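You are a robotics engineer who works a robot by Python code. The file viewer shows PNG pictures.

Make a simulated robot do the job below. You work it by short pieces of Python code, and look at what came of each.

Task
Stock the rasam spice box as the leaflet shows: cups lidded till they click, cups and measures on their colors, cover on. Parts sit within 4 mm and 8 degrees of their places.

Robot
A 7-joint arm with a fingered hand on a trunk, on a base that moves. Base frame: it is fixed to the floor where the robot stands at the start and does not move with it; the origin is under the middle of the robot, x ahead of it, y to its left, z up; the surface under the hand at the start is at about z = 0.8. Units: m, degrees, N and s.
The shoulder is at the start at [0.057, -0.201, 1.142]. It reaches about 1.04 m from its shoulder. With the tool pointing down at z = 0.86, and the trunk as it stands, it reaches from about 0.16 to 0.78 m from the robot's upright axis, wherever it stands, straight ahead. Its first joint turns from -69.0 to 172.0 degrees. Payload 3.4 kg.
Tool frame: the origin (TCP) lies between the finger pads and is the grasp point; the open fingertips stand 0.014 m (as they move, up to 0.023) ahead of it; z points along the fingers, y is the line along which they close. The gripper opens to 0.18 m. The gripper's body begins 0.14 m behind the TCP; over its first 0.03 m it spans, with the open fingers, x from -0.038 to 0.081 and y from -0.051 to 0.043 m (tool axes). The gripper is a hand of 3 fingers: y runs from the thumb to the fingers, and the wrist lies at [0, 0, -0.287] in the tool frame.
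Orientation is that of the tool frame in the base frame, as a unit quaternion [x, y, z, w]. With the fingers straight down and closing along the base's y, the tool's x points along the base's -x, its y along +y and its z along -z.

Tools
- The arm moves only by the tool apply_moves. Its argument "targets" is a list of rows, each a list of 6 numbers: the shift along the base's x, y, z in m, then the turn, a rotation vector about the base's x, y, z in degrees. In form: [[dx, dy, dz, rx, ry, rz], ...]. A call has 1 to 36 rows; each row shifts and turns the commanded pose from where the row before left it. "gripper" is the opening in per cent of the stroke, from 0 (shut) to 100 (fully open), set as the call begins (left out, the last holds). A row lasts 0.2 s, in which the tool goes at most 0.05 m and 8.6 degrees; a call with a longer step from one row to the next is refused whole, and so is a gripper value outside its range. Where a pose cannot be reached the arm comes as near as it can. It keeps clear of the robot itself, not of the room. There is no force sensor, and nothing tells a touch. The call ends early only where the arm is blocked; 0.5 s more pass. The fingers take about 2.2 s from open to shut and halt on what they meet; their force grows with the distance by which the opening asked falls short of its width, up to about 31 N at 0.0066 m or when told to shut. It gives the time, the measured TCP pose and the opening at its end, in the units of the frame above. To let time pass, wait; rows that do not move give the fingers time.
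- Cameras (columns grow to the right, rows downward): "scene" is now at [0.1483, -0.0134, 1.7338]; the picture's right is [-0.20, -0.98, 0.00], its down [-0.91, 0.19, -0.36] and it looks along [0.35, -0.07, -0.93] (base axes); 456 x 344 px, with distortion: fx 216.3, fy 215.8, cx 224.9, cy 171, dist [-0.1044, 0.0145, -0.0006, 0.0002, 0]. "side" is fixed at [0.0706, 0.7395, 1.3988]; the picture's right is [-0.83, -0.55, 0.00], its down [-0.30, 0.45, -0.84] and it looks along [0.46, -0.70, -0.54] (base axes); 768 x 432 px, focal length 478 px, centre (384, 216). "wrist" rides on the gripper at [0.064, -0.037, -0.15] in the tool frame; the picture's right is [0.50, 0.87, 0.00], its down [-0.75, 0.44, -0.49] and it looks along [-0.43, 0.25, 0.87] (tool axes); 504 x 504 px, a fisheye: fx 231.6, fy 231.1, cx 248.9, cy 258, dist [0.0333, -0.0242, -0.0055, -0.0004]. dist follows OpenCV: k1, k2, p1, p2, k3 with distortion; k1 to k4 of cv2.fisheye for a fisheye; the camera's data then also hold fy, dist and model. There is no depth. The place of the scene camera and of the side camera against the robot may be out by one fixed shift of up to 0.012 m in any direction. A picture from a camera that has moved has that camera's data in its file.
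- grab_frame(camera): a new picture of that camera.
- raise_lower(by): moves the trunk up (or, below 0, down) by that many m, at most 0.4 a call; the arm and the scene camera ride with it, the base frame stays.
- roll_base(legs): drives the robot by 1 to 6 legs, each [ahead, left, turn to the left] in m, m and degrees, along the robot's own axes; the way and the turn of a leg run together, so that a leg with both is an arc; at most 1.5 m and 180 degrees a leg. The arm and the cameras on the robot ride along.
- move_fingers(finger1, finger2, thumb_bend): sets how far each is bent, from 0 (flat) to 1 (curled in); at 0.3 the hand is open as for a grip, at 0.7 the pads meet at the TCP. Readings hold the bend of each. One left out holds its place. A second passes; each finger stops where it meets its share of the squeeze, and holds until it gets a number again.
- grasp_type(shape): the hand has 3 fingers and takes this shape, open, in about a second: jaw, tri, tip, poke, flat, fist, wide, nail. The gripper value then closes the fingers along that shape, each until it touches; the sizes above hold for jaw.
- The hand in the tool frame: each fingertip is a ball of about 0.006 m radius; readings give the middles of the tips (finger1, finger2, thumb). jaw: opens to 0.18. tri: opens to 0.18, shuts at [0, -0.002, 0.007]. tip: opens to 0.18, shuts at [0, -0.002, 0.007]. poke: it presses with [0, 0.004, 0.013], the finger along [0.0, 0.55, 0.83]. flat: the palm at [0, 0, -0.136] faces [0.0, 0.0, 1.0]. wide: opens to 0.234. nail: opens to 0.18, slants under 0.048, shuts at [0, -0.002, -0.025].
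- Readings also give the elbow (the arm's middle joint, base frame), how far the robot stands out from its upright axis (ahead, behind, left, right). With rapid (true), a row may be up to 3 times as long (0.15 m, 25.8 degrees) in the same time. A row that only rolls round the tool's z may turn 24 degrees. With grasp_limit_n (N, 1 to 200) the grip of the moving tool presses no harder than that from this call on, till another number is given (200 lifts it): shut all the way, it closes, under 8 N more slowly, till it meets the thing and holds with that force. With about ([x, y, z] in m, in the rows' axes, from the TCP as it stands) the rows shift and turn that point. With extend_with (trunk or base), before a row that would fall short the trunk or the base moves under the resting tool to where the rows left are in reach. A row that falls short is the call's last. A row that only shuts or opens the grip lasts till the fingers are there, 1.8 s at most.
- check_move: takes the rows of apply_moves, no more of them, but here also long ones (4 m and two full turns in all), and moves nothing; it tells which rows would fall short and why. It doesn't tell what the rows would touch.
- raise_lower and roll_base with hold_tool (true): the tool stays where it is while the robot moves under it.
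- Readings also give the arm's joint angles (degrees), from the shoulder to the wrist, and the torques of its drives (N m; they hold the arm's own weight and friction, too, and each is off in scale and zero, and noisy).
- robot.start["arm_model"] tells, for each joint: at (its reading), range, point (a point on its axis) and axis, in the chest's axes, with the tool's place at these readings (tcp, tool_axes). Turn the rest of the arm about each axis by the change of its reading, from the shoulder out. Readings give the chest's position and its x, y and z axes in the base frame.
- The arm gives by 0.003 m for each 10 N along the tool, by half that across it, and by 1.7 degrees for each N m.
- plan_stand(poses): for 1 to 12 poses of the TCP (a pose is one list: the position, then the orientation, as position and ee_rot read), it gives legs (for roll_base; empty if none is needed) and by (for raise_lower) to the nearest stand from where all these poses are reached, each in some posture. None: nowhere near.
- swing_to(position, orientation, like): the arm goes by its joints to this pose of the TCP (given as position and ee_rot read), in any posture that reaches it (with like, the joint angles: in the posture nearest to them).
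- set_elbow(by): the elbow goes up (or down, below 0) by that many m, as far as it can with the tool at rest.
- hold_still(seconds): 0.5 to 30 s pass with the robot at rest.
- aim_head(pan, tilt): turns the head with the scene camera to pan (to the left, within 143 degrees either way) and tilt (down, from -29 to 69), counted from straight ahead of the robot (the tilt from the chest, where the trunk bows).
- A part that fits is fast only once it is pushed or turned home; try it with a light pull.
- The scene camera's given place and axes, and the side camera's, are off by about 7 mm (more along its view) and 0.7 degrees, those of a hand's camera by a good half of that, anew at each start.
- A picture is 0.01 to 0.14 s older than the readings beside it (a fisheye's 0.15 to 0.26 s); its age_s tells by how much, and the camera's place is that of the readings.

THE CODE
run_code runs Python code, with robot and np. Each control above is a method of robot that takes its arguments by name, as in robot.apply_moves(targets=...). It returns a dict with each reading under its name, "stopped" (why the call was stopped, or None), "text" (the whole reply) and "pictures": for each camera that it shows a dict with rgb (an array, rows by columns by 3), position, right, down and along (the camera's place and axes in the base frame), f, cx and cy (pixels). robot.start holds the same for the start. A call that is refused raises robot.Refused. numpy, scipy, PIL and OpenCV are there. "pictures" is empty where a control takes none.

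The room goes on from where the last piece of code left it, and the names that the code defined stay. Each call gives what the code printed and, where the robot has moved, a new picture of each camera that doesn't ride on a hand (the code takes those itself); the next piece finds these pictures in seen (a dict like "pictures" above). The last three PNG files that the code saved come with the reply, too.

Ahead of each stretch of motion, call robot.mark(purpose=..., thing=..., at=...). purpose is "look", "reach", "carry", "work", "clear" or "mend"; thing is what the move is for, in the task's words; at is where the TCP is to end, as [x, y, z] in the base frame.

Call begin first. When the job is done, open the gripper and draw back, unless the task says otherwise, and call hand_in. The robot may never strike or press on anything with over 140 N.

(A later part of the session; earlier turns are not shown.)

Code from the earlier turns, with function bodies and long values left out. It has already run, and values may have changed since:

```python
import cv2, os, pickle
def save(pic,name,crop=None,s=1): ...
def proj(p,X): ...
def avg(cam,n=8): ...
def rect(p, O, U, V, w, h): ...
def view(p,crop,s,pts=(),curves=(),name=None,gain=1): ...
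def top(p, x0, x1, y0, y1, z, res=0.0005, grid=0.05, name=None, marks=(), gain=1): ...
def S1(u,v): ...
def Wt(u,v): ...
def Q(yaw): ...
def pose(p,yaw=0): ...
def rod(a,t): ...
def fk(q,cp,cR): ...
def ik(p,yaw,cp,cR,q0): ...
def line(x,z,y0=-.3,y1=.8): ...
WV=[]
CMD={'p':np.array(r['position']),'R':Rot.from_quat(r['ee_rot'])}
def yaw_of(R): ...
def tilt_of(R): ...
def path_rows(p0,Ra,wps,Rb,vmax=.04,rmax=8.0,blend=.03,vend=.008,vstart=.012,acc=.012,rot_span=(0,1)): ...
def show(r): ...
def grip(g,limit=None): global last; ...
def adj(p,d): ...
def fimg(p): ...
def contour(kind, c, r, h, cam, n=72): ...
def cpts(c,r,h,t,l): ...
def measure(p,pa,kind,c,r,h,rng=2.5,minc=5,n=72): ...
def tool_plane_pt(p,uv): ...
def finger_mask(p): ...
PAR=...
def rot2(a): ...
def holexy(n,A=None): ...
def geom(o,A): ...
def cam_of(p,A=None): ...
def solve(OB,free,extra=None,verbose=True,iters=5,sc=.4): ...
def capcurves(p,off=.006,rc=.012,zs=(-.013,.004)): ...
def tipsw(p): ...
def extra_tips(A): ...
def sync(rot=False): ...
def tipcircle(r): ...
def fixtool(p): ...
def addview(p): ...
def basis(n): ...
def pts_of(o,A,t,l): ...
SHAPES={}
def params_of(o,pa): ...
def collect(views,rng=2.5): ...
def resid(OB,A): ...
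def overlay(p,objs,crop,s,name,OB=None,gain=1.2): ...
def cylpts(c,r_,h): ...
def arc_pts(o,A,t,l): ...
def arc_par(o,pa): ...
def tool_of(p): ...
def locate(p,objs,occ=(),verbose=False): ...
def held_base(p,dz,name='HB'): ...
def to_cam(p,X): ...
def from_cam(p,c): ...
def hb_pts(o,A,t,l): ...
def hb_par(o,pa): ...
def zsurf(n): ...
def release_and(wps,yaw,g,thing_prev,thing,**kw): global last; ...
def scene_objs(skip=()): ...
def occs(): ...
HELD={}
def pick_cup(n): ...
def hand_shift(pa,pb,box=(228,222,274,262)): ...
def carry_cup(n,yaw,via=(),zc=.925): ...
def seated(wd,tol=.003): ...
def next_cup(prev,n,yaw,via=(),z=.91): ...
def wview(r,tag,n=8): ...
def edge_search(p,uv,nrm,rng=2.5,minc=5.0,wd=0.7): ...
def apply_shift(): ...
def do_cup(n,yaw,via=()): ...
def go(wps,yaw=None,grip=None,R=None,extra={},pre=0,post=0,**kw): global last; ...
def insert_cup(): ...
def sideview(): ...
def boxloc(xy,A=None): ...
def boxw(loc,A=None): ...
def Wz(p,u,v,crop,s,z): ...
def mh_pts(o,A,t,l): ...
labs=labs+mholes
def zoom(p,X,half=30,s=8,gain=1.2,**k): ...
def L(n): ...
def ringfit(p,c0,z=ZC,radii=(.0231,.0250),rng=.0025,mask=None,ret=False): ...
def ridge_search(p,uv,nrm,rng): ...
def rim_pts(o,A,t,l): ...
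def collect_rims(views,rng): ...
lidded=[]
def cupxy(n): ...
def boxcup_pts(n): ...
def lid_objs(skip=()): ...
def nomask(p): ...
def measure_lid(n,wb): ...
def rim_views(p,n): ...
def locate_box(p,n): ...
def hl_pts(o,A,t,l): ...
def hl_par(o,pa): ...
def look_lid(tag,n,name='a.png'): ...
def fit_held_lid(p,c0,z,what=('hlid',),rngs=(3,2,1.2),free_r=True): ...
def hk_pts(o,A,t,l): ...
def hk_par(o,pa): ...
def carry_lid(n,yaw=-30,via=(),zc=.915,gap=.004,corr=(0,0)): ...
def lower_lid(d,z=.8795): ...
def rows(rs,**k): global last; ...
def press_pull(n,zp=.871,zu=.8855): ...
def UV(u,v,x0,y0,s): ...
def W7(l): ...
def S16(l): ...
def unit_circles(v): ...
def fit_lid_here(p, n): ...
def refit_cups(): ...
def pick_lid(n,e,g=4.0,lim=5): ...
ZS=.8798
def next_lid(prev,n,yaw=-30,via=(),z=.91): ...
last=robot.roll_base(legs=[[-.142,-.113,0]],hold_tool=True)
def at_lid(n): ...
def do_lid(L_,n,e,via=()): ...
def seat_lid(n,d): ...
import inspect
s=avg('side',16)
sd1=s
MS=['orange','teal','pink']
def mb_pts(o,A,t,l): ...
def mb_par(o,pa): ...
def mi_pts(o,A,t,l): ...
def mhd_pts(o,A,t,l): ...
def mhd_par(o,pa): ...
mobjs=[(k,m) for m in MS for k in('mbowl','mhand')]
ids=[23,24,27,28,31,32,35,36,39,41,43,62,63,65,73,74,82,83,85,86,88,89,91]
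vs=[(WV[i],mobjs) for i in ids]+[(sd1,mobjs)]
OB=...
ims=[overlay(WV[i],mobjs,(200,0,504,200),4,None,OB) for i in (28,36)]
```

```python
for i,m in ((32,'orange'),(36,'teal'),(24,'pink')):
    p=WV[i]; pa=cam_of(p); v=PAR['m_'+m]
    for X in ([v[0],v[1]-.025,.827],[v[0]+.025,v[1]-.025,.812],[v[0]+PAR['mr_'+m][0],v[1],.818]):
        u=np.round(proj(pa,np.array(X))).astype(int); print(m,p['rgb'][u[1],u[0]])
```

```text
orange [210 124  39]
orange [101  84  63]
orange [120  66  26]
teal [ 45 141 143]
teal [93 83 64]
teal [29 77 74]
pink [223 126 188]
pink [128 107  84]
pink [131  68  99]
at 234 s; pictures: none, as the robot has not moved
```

```python
bw=np.array([110.,94,72]); bw/=np.linalg.norm(bw)
def chroma(p):
    q=dict(p); f=fimg(p).astype(np.float32); q['fl']=np.ascontiguousarray((f-(f@bw)[...,None]*bw).astype(np.float32)*2); return q
CV={i:chroma(WV[i]) for i in ids}; sdc=chroma(sd1)
PAR['mg']=np.array([.8265,.007,.066,.002,.8265]); PAR['mth']=np.array([.003])
vs=[(CV[i],mobjs) for i in ids]+[(sdc,mobjs)]
for rng in (3,2,1.5,1.2):
    OB=collect(vs,rng); solve(OB,['m_'+m for m in MS]+['mr_'+m for m in MS]+['mg','mth'],verbose=rng==1.2,extra=lambda A:np.array([(A['mg'][3]-.002)/.0001,(A['mth'][0]-.003)/.001]))
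ims=[overlay(CV[i],mobjs,(200,0,504,200),4,None,OB) for i in (28,36)]
save(np.vstack(ims),'a.png'); overlay(sdc,mobjs,(480,165,570,255),12,'b.png',OB)
```

```text
m_orange [ 321.1 -184.9  -32.9] +- [0.  0.  1.6]
m_teal [ 316.1 -314.2  -25.6] +- [0.1 0.1 2.1]
m_pink [325.5 -54.9 -31.6] +- [0.  0.1 1.5]
mr_orange [20.4] +- [0.]
mr_teal [14.8] +- [0.1]
mr_pink [12.7] +- [0.]
mg [824.9   6.6  67.4   2.  826.5] +- [0.1 0.1 0.1 0.1 0.2]
mth [3.4] +- [0.4]
median |res| 0.203
at 234 s; pictures: a.png, b.png
```

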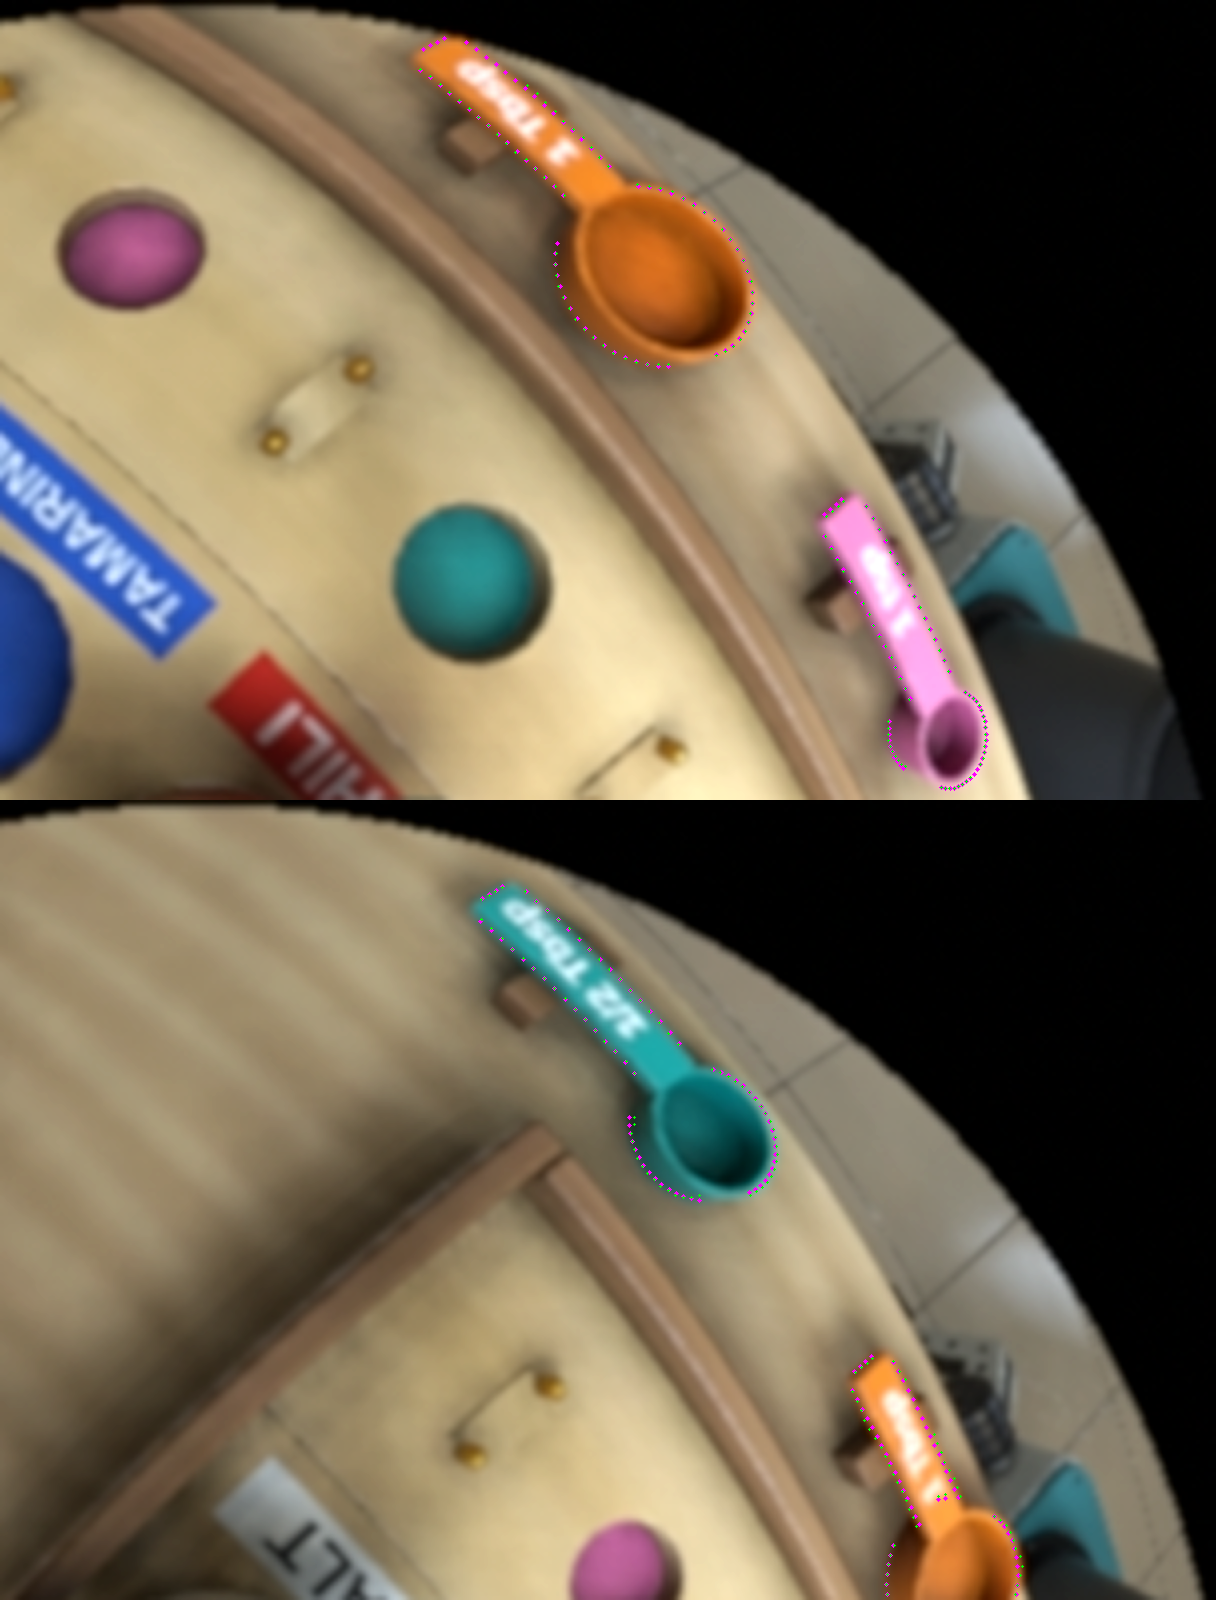

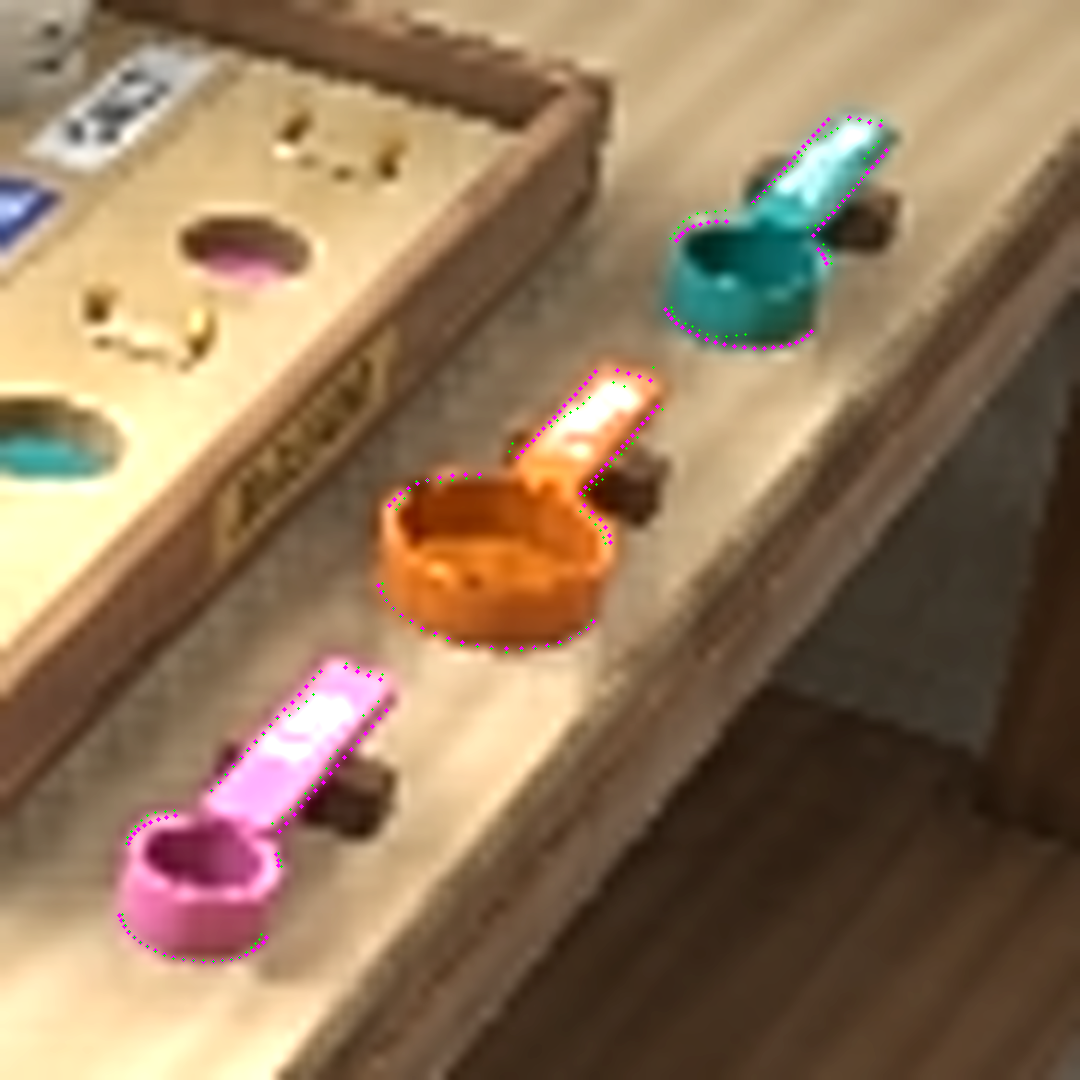

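```python
print({k:v for k,v in last.items() if k not in('pictures','text')})
tr=np.array([[np.hypot(*t[:2]),t[2]] for p in WV for t in p['tips']]); 
for lo,hi in ((0,.009),(.009,.013),(.013,.022),(.022,.034),(.034,.05),(.05,.1)):
    k=(tr[:,0]>lo)&(tr[:,0]<=hi)
    if k.any(): print(lo,hi,k.sum(),np.round(tr[k].mean(0)*1000,1))
def topb(p,x0,x1,y0,y1,z,res=.00025,grid=.01,gain=1.2):
    w=int(round((y1-y0)/res)); h=int(round((x1-x0)/res)); R=rot2(PAR['box'][2])
    im=rect(cam_of(p),np.r_[boxw(np.array([x1,y1])),z],np.r_[R@[0,y0-y1],0],np.r_[R@[x0-x1,0],0],w,h); im=np.clip(im*gain,0,255).astype(np.uint8)
    for x in np.arange(np.ceil(x0/grid-1e-6)*grid,x1,grid):
        v=int(round((x1-x)/res-.5)); cv2.putText(im,'%.0f'%(x*1000),(2,v+4),0,.4,(255,255,255),1)
        for y in np.arange(np.ceil(y0/grid-1e-6)*grid,y1,grid):
            u=int(round((y1-y)/res-.5)); cv2.drawMarker(im,(u,v),(0,255,255),cv2.MARKER_CROSS,5,1)
    for y in np.arange(np.ceil(y0/grid-1e-6)*grid,y1,grid):
        u=int(round((y1-y)/res-.5)); cv2.putText(im,'%.0f'%(y*1000),(u-12,12),0,.4,(255,255,255),1)
    return im
save(np.vstack([topb(WV[i],-.23,-.10,-.18,.17,.842) for i in (24,32,88)]),'a.png')
for m in MS: print(m,np.round(boxloc(PAR['m_'+m][:2])*1000,1))
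```

```text
{'stopped': None, 't': 233.7, 'position': [0.4877, -0.2251, 0.8854], 'ee_rot': [0.263, 0.965, -0.004, 0.0], 'grip_width': 0.0119, 'shape': 'jaw', 'bend': [0.68, 0.68, 0.68], 'fingertips': [[0.0102, 0.0046, 0.0069], [-0.0095, 0.0038, 0.0061], [-0.0002, -0.0112, 0.0072]], 'joint angles': [94.6, 61.3, -81.4, 93.7, 88.6, -96.8, -26.8], 'joint torques': [22.09, 1.95, 9.8, 1.64, -0.82, -0.34, -0.16], 'elbow': [0.1354, -0.3255, 1.1366], "joints allow a turn about the tool's z of": [200.0, -140.0], 'trunk travel left (down, up)': [-0.25, 0.292], 'robot x, y, heading': [-0.1389, 0.1941, 0.8], 'stands out': [0.689, 0.282, 0.259, 0.604], 'chest position': [-0.0993, 0.1897, 1.1433], 'chest axes': [[0.9919, 0.0115, -0.1267], [-0.0109, 0.9999, 0.0056], [0.1267, -0.0042, 0.9919]], 'head pan, tilt': [-11.8, 68.8]}
0 0.009 15 [6.7 5.7]
0.009 0.013 110 [10.8  5.9]
0.013 0.022 38 [18.9  6.5]
0.022 0.034 80 [27.9  6.4]
0.034 0.05 27 [39.1  7.2]
0.05 0.1 6 [95.9  6.9]
orange [-2.069e+02 -1.000e-01]
teal [-207.4 -129.6]
pink [-207.1  129.9]
at 234 s; pictures: a.png
```

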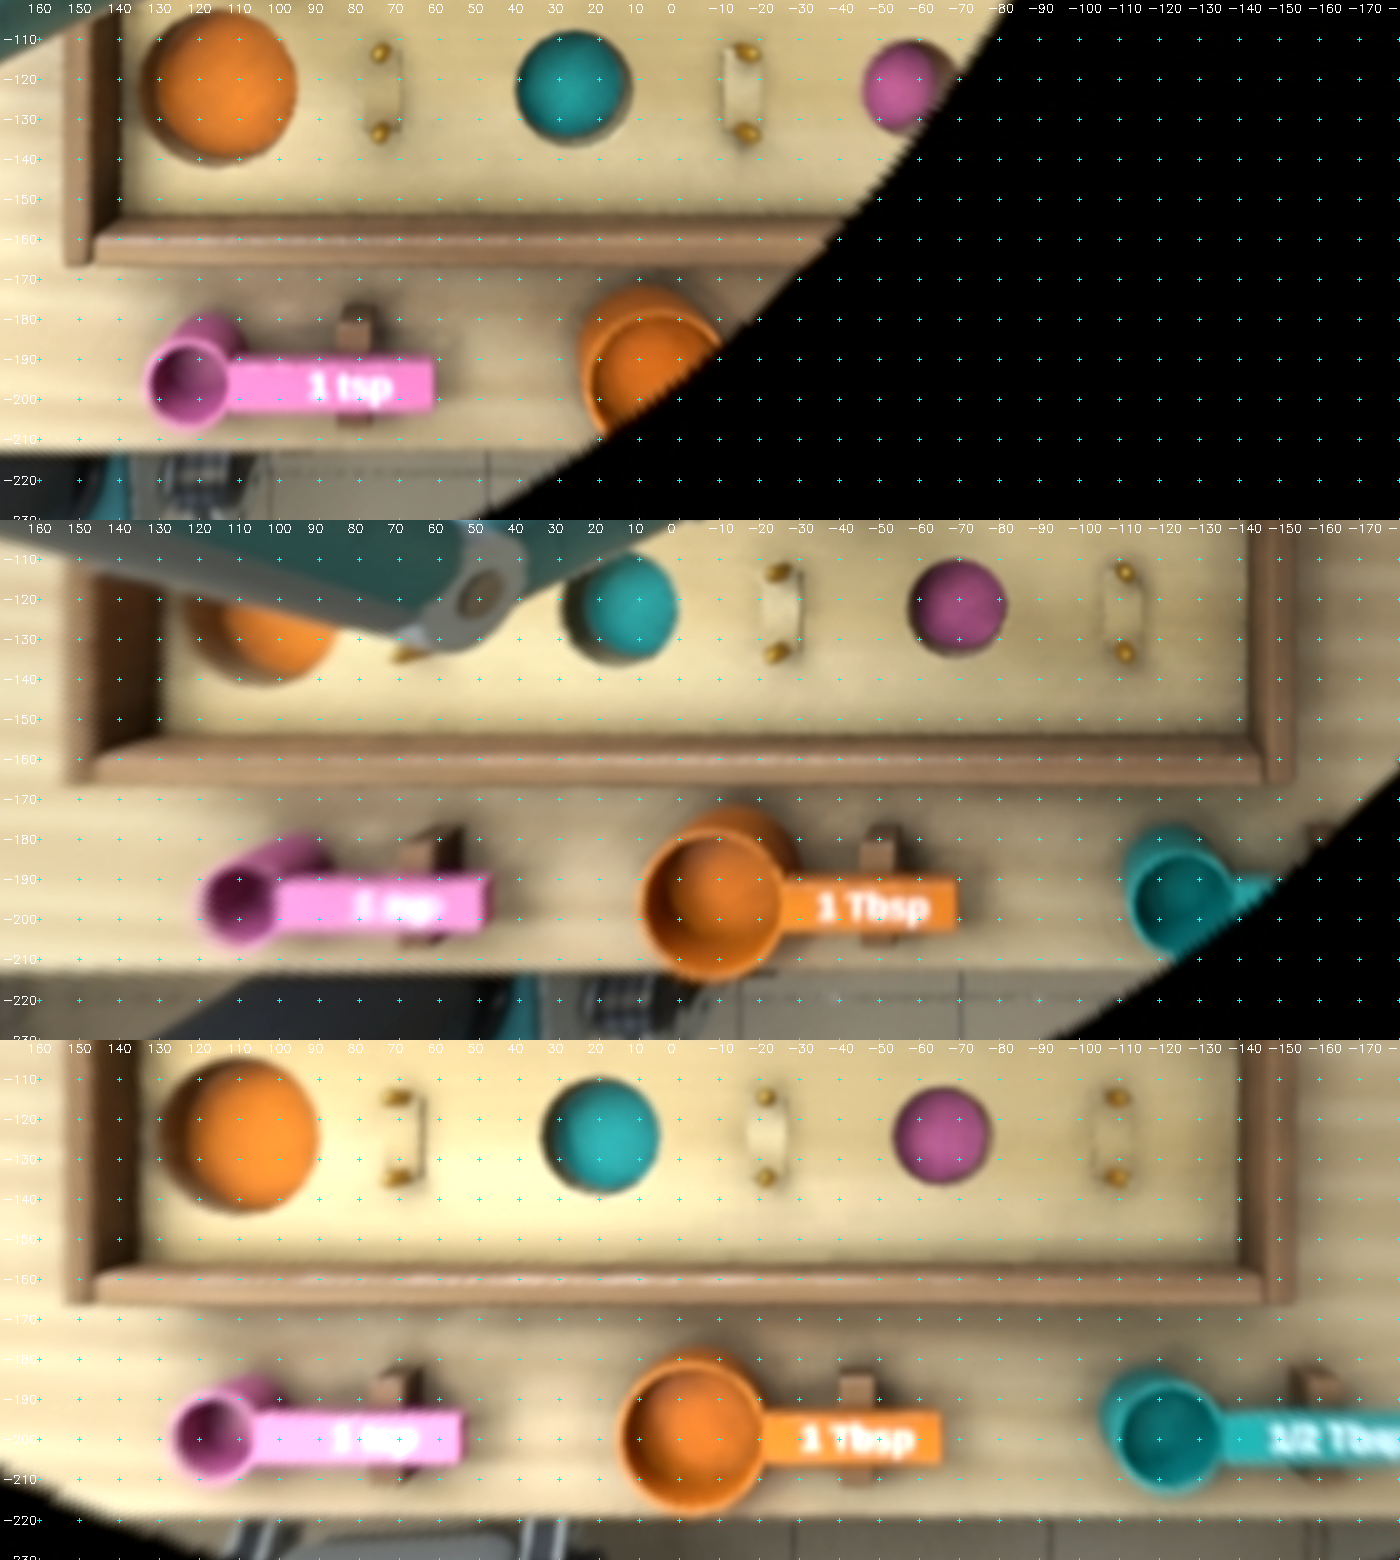

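```python
best=[]
for i in (1,5,6,10,14,19,73,76,68,56):
    p=cam_of(WV[i]); u=proj(p,np.array([[.66,-.05,.86],[.66,-.15,.86]])); print(i,WV[i]['tag'],np.round(u))
def leaf(p,w=1400,h=980): return rect(cam_of(p),[.785,.04,1.07],[-.015,-.43,0],[-.155,0,-.262],w,h)
save(leaf(sd1),'a.png'); save(np.clip(leaf(WV[73])*1.3,0,255).astype(np.uint8),'b.png'); save(np.clip(leaf(WV[56])*1.3,0,255).astype(np.uint8),'c.png')
```

```text
1 rolled [[ 92. 159.]
 [ 62. 144.]]
5 over cumin hole [[282. 307.]
 [188. 306.]]
6 low cumin#6 [[286. 320.]
 [186. 319.]]
10 low pepper#10 [[295. 347.]
 [212. 315.]]
14 low garlic#14 [[324. 367.]
 [261. 341.]]
19 low green#19 [[369. 371.]
 [320. 357.]]
73 stand B#73 [[195. 352.]
 [131. 346.]]
76 lid over green#76 [[437. 299.]
 [378. 305.]]
68 lid over garlic#68 [[400. 306.]
 [324. 312.]]
56 lid over pepper#56 [[347. 307.]
 [257. 310.]]
at 234 s; pictures: a.png, b.png, c.png
```

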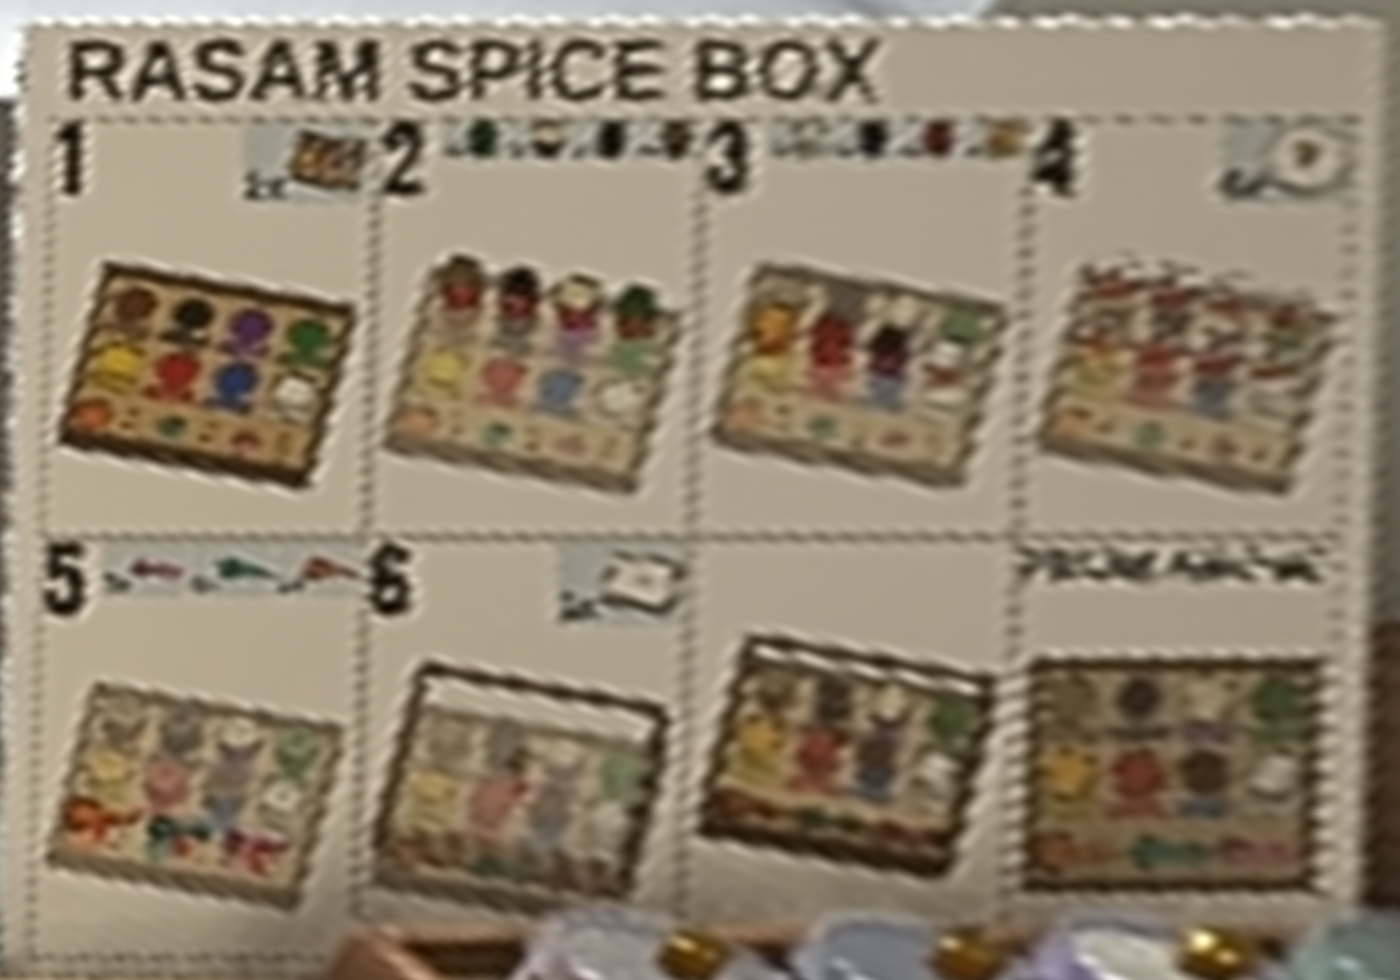

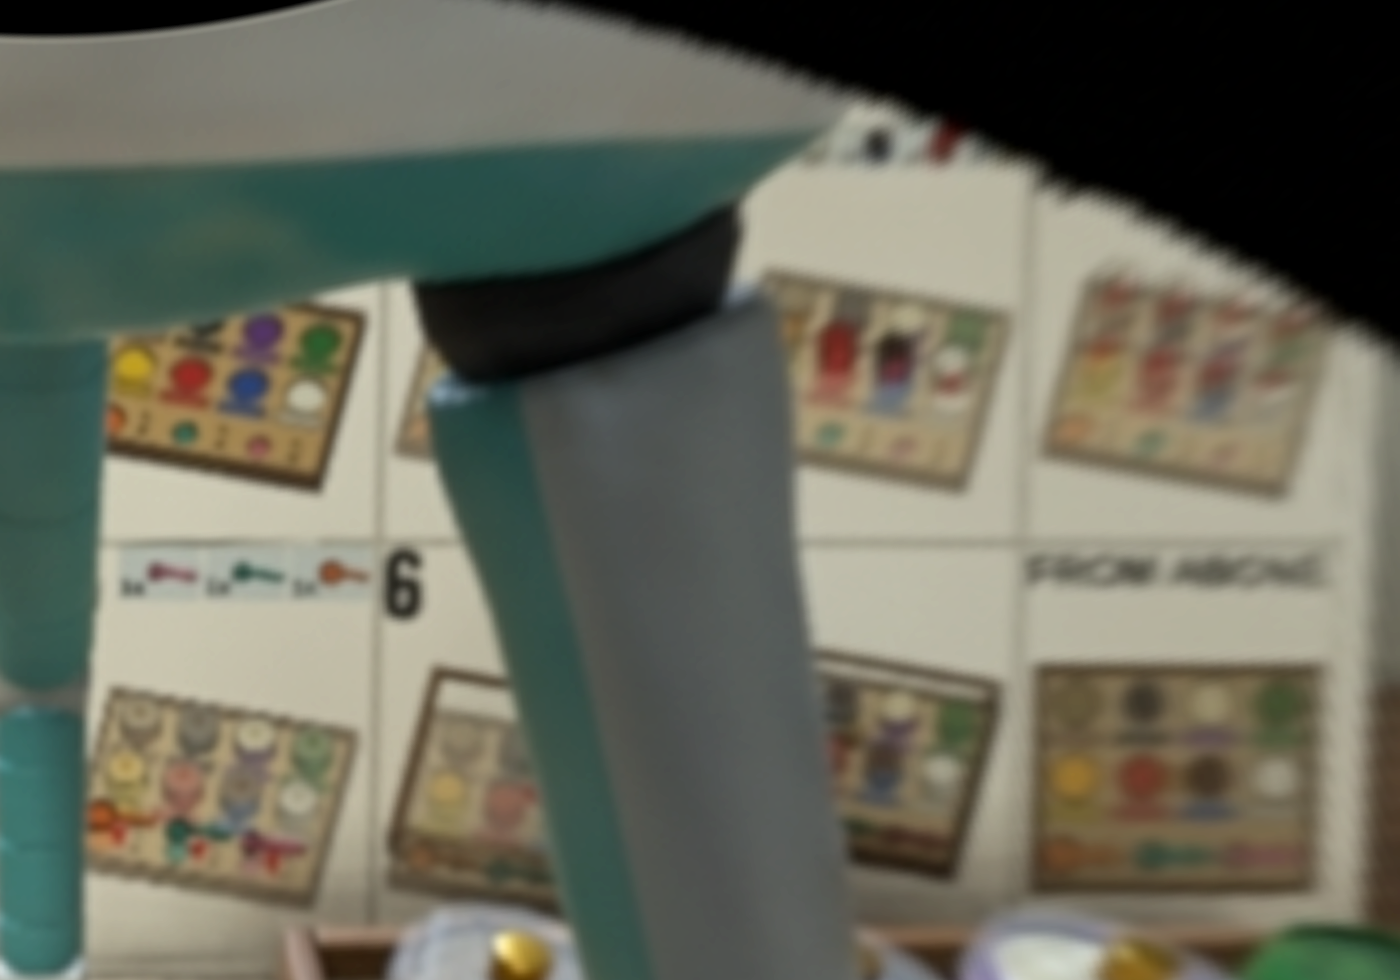

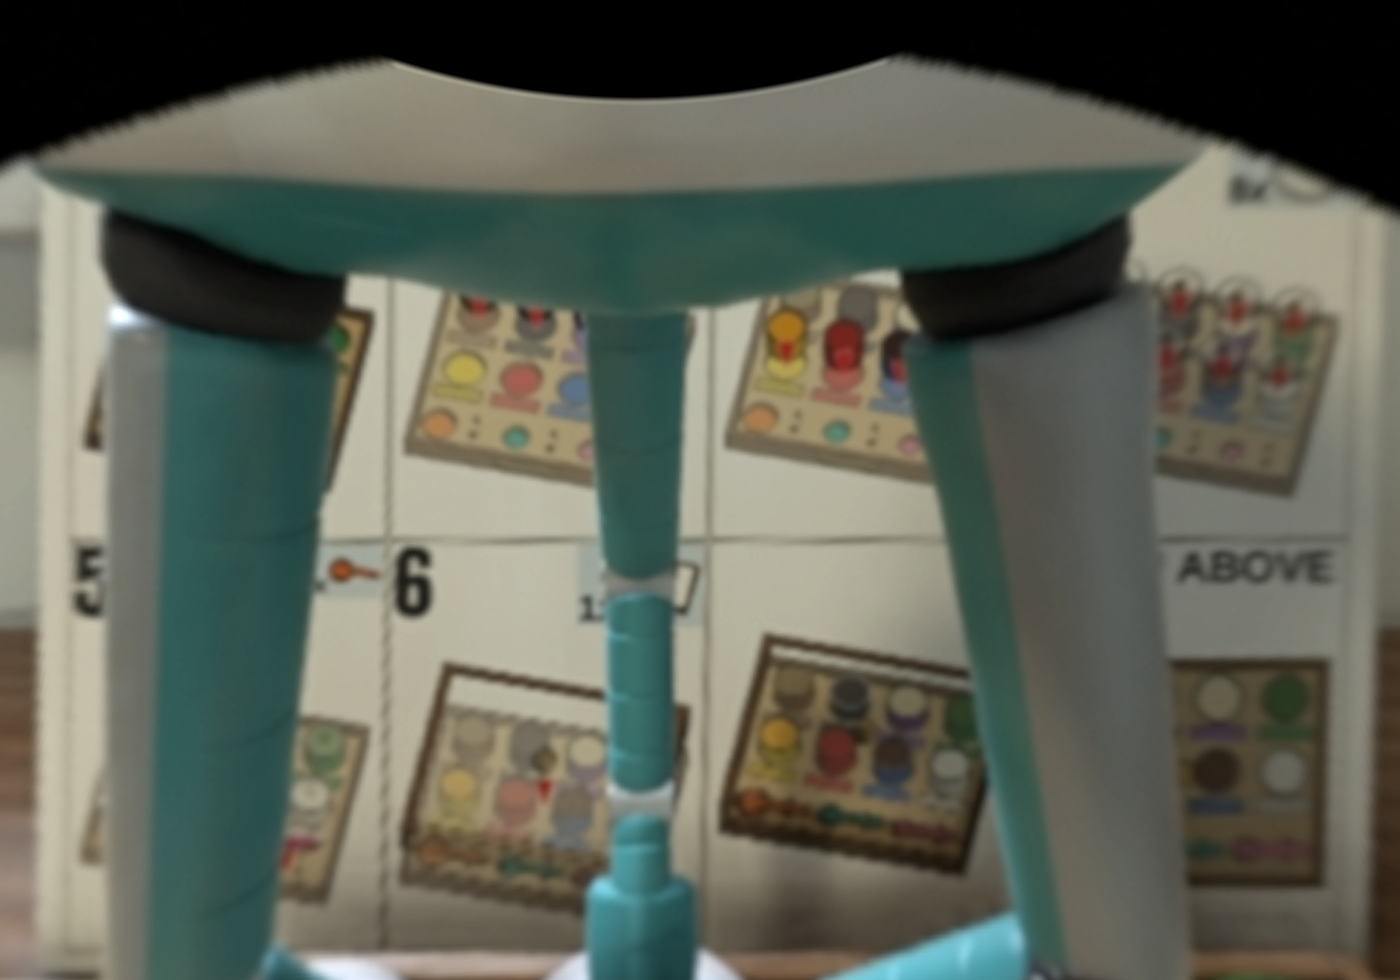

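```python
BY=PAR['box'][2]; PSI=-60+np.degrees(BY)
DD={'teal':.027,'orange':.030,'pink':.0275}
def mgrasp(m): 
    v=PAR['m_'+m]; return v[:2]+rot2(v[2])@[0,-(DD[m]-.0075)]
for m in MS: PAR['m_'+m][2]=BY
go(np.r_[CMD['p'][:2],ZS-HELD['ze']-.0005],vstart=.004,vend=.003,vmax=.004); lidded.append('tamarind')
p=CMD['p']; c=mgrasp('teal'); print(c)
wps=[[p[0],p[1],.908],[c[0]+.02,c[1]+.012,.895],[c[0],c[1],.875],[c[0],c[1],.848]]
chk=robot.check_move(targets=path_rows(CMD['p'],CMD['R'],wps+[[c[0],c[1],.83]],Q(PSI),rot_span=(.15,.75))); print(chk['text'][:300])
if 'every row is in reach' in chk['text']:
    r=release_and(wps,PSI,16,'lid','teal measure',vend=.004,vstart=.008,acc=.009,rot_span=(.18,.75),blend=.02,post=1)
    wa=wview(r,'hover teal'); locate(wa,labs,occs()); print('tool',tool_of(wa)[0],'cmd',CMD['p'],r['fingertips'])
    overlay(wa,mobjs+labs,(60,60,440,360),3,'a.png'); view(cam_of(avg('side')),(480,120,600,210),9,name='b.png',gain=1.2)
```

```text
t 234.3 pos [0.4887, -0.2258, 0.8823] err mm [-0.6  0.1  3.6] yaw -30.5 tilt [ 0.13 -0.39] w 0.0118 stopped None
   q [94.1, 61.5, -81.5, 93.8, 88.3, -96.2, -26.9] tau [19.59, 1.88, 8.44, 1.16, -0.52, -0.32, -0.2] base [-0.1388, 0.1942, 0.8]
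[ 0.31541194 -0.33372217]
every row is in reach
fingertips at the last pose, as now bent (base frame): [[0.314, -0.321, 0.824], [0.323, -0.34, 0.824], [0.305, -0.338, 0.824]]
t 239.6 pos [0.315, -0.3339, 0.8494] err mm [-0.4 -0.2  1.4] yaw -62.4 tilt [-0.08 -0.35] w 0.029 stopped None
   q [89.1, 90.7, -82.4, 115.6, 89.3, -90.0, -2.2] tau [11.83, 2.95, 9.75, -0.21, -0.79, -0.43, -0.25] base [-0.1389, 0.1942, 0.8]
view [-0.7 -1.7  1.  -1.6  1.5  1. ] n 117 med 0.19
tool [ 0.31527433 -0.33398361  0.84701343] cmd [ 0.31541194 -0.33372217  0.848     ] [[0.0178, 0.0098, 0.0068], [-0.0179, 0.011, 0.0073], [0.0, -0.0205, 0.0072]]
at 240 s; pictures: scene, side, a.png, b.png
```

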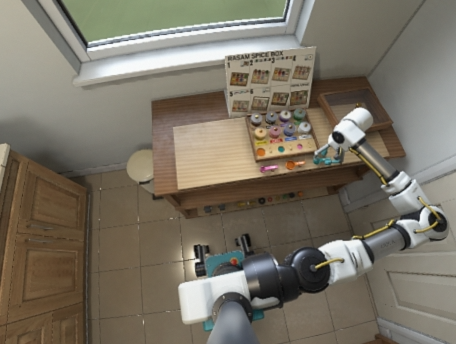

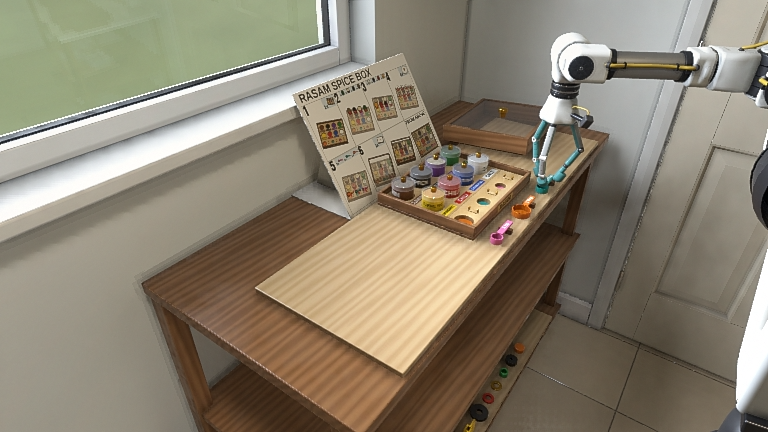

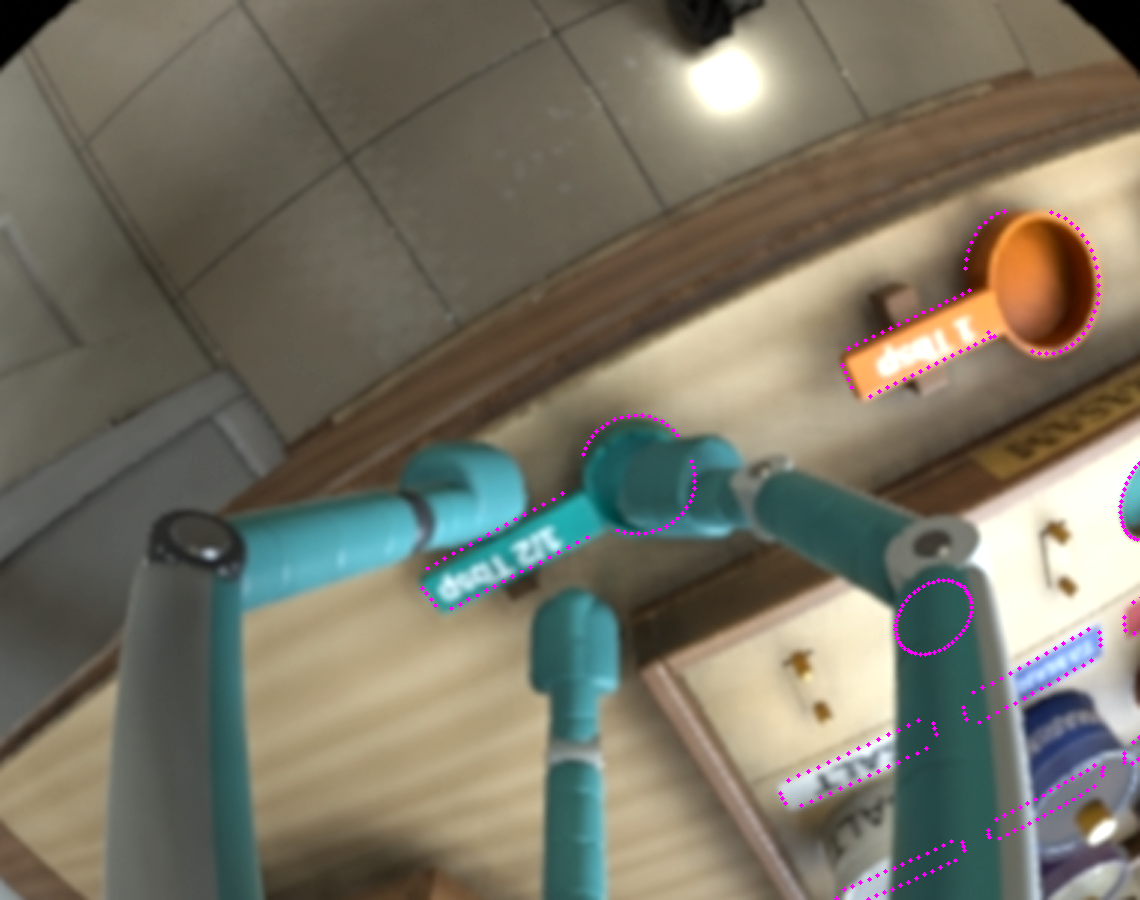

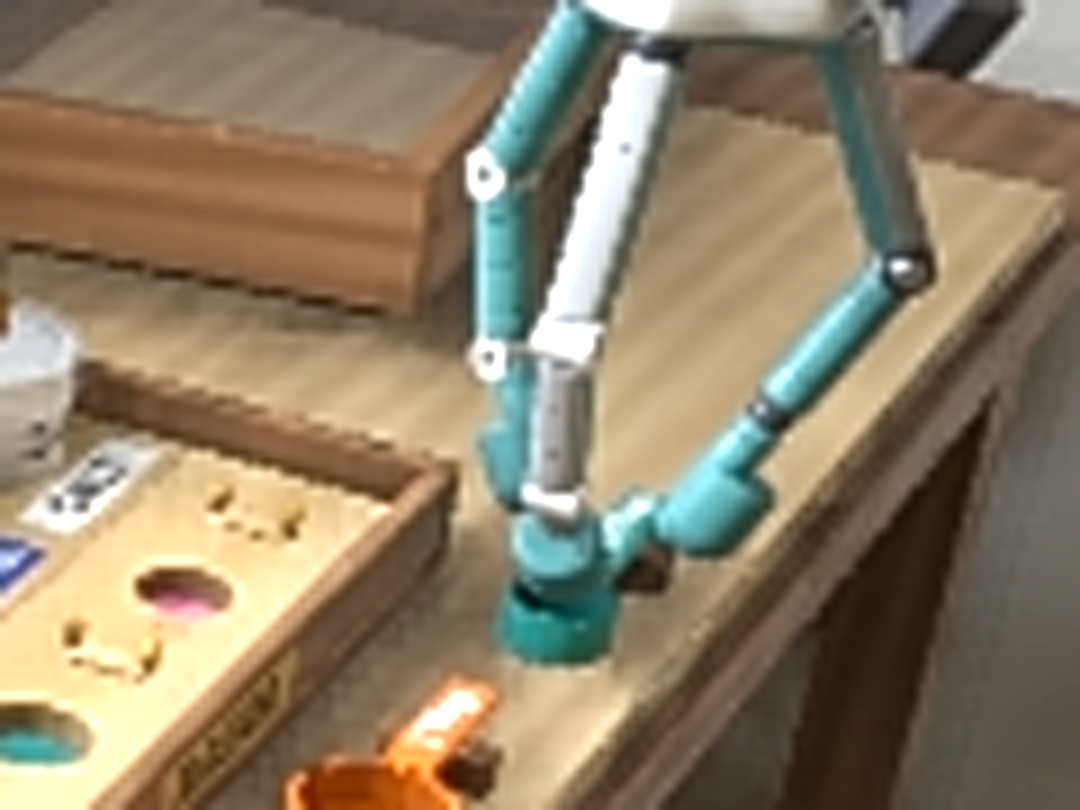

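```python
sd2=avg('side',16)
def sphere_curve(cam,X,r):
    d=X-cam['position']; a,b,u=basis(d); t=np.linspace(0,2*np.pi,40); return X+r*(np.cos(t)[:,None]*a+np.sin(t)[:,None]*b)
P_,R_=tool_of(wa); T=[P_+R_@t for t in wa['tips']]
ca,cs=cam_of(wa),cam_of(sd2)
view(ca,(170,180,330,320),7,curves=[sphere_curve(ca,x,.006) for x in T],name='a.png',gain=1.3)
view(cs,(520,155,580,200),20,curves=[sphere_curve(cs,x,.006) for x in T],name='b.png',gain=1.2); print(np.round(T,4))
```

```text
[[ 0.3156 -0.3137  0.8401]
 [ 0.3333 -0.3448  0.8397]
 [ 0.2971 -0.3436  0.8399]]
at 240 s; pictures: a.png, b.png
```

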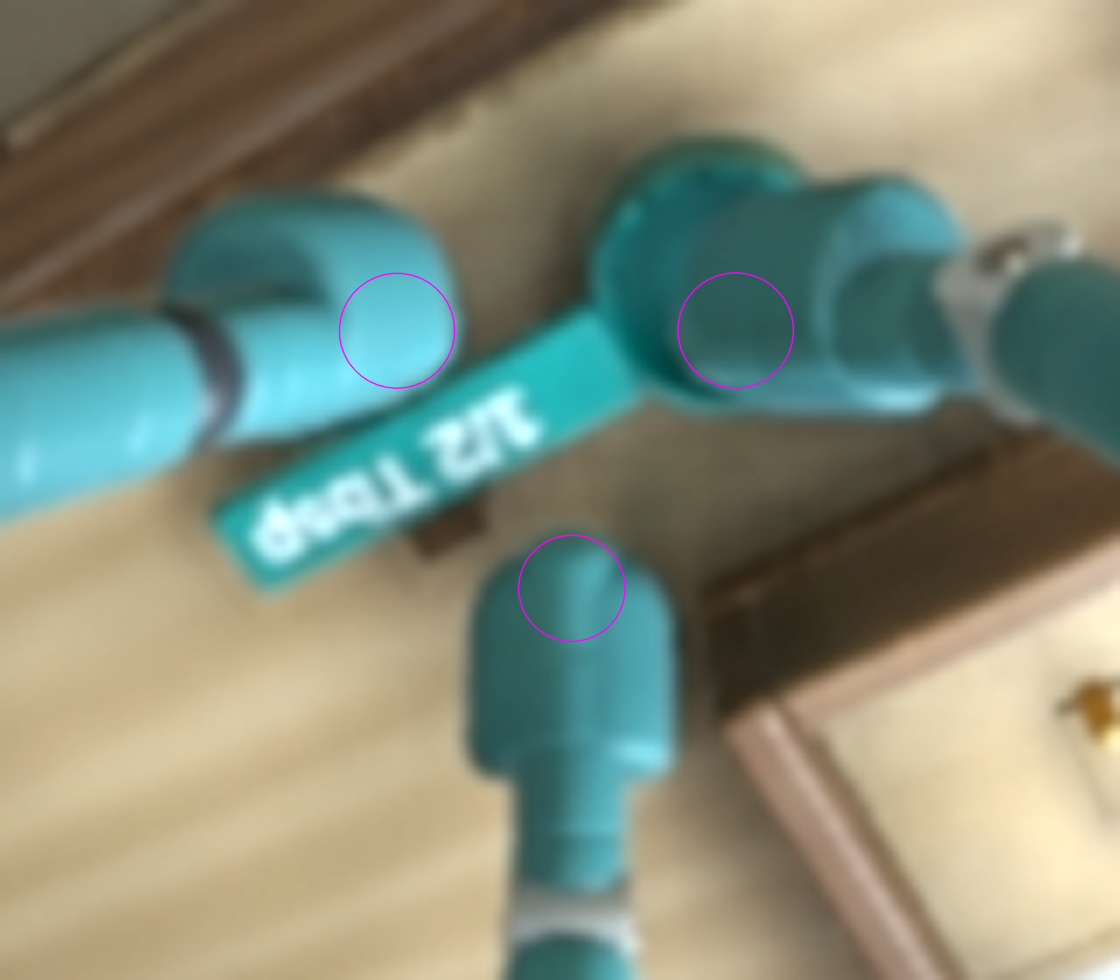

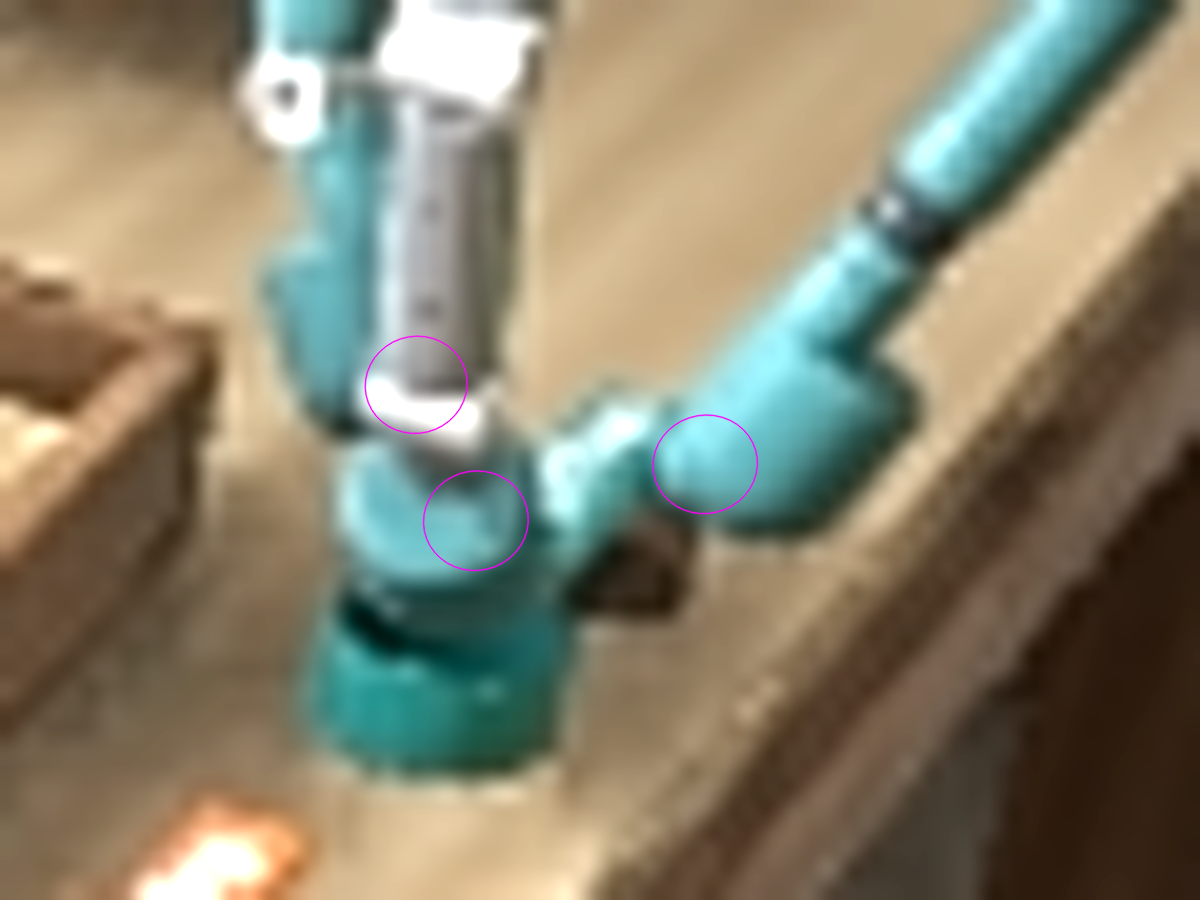

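```python
PAR['mg']=np.array([.826,.007,.067,.002,.826]); PAR['mth']=np.array([.0037])
def fit_measure_here(w,m,others=()):
    cw=chroma(w); ob=[(k,m) for k in('mbowl','mhand')]; keep=PAR['m_'+m].copy()
    for rng in (2.5,1.5,1.2):
        OB=collect([(cw,ob)],rng); solve(OB,['m_'+m],verbose=rng==1.2,iters=3,extra=lambda A:(A['m_'+m]-keep)/[.001,.001,.005])
    print('moved by',np.round((PAR['m_'+m]-keep)*1000,1))
    e=np.r_[tool_of(w)[0][:2]-mgrasp(m),tool_of(w)[0][2]]; print('tool-grasp',np.round(e*1000,1))
    overlay(cw,ob,(170,170,330,320),7,'a.png',OB,gain=1.3); return e
e=fit_measure_here(wa,'teal')
# joint refit with all measure views
CV[len(WV)-1]=chroma(wa); vs=[(q,mobjs) for q in CV.values()]+[(sdc,mobjs)]
keep={k:PAR[k].copy() for k in PAR if k.startswith(('m_','mr_','mg','mth'))}
for rng in (1.5,1.2):
    OB=collect(vs,rng); solve(OB,['m_'+m for m in MS]+['mr_'+m for m in MS]+['mg','mth'],verbose=rng==1.2,extra=lambda A:np.array([(A['mg'][3]-.002)/.0001,(A['mth'][0]-.0037)/.001]))
PAR.update(keep)
```

```text
m_teal [ 316.7 -315.1  -35.8] +- [0.2 0.4 4.7]
median |res| 0.116
moved by [ 0.6 -0.9 -0.4]
tool-grasp [-8.00e-01  6.00e-01  8.47e+02]
m_orange [ 321.1 -184.8  -31.6] +- [0.  0.  1.4]
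m_teal [ 316.1 -314.2  -23.8] +- [0.1 0.1 2. ]
m_pink [325.5 -54.9 -30.1] +- [0.  0.1 1.4]
mr_orange [20.4] +- [0.]
mr_teal [14.8] +- [0.1]
mr_pink [12.7] +- [0.]
mg [825.    6.5  67.4   2.  826.9] +- [0.1 0.1 0.1 0.1 0.2]
mth [3.7] +- [0.4]
median |res| 0.208
at 240 s; pictures: a.png
```

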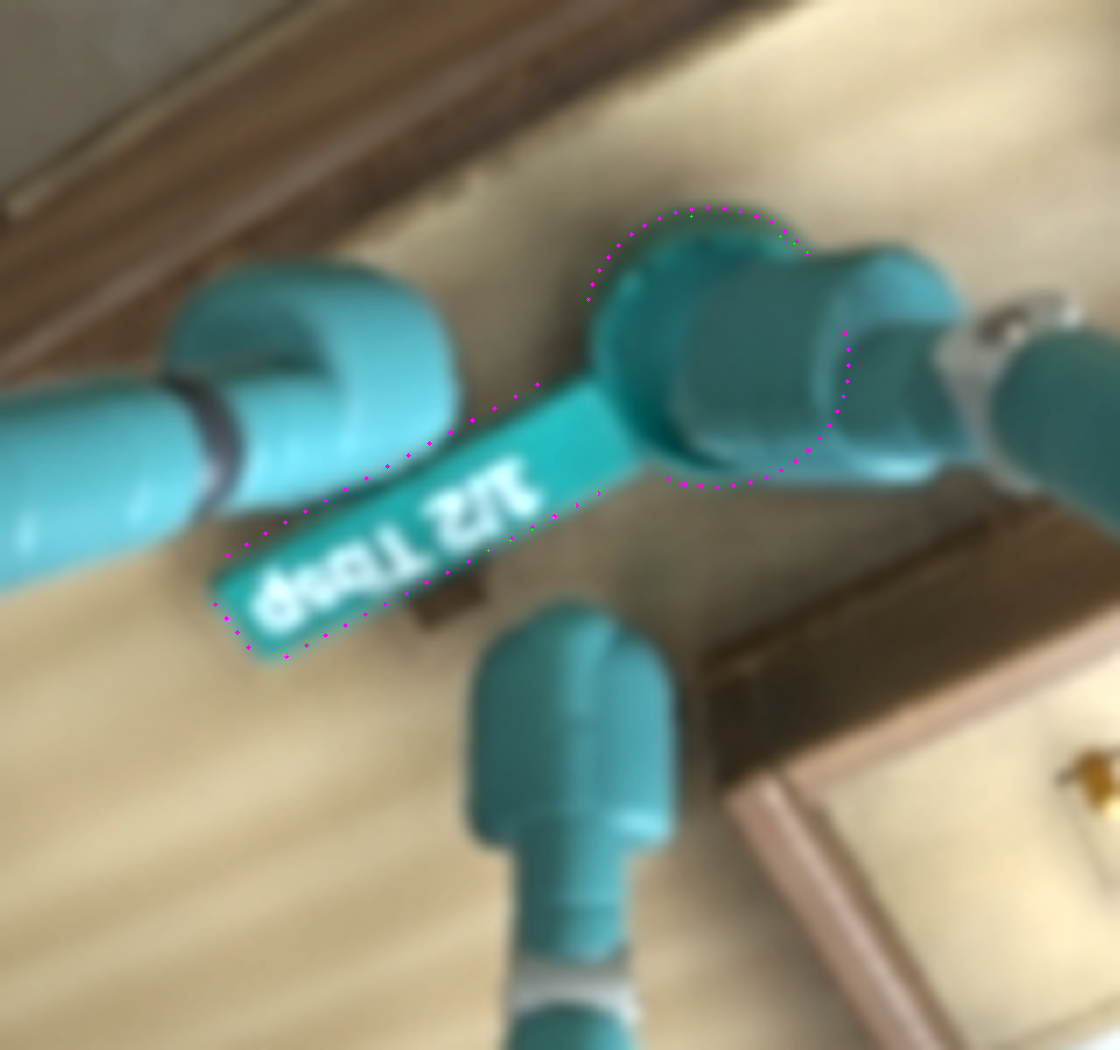

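```python
tgt=np.r_[CMD['p'][:2]+[.0007,-.0003],.8318]
robot.mark(purpose='reach',thing='teal measure',at=[float(x) for x in tgt])
r=go(tgt,vstart=.005,vend=.003,vmax=.006,post=1)
wb=wview(r,'at teal'); locate(wb,labs,occs()); print('tool',tool_of(wb)[0],wb['tp'],r['fingertips'])
e=fit_measure_here(wb,'teal'); view(cam_of(avg('side')),(520,155,580,200),18,name='b.png',gain=1.2)
```

```text
t 240.7 pos [0.3154, -0.3328, 0.8324] err mm [-0.7  1.2  0.6] yaw -62.4 tilt [ 0.08 -0.31] w 0.029 stopped None
   q [87.5, 90.6, -83.3, 115.6, 88.2, -87.7, -2.1] tau [10.9, 3.58, 8.9, 0.92, -0.86, -0.16, -0.25] base [-0.1389, 0.1942, 0.8]
view [ 0.9 -0.  -0.3 -0.8 -0.7 -0.3] n 97 med 0.19
tool [ 0.31592278 -0.33385337  0.83220372] [ 0.31557569 -0.33489227  0.83202413] [[0.0178, 0.0098, 0.0068], [-0.0179, 0.011, 0.0073], [0.0, -0.0205, 0.0072]]
m_teal [ 316.6 -314.7  -37.5] +- [0.2 0.2 3.8]
median |res| 0.115
moved by [-0.1  0.4 -1.8]
tool-grasp [1.000e-01 3.000e-01 8.322e+02]
at 241 s; pictures: scene, side, a.png, b.png
```

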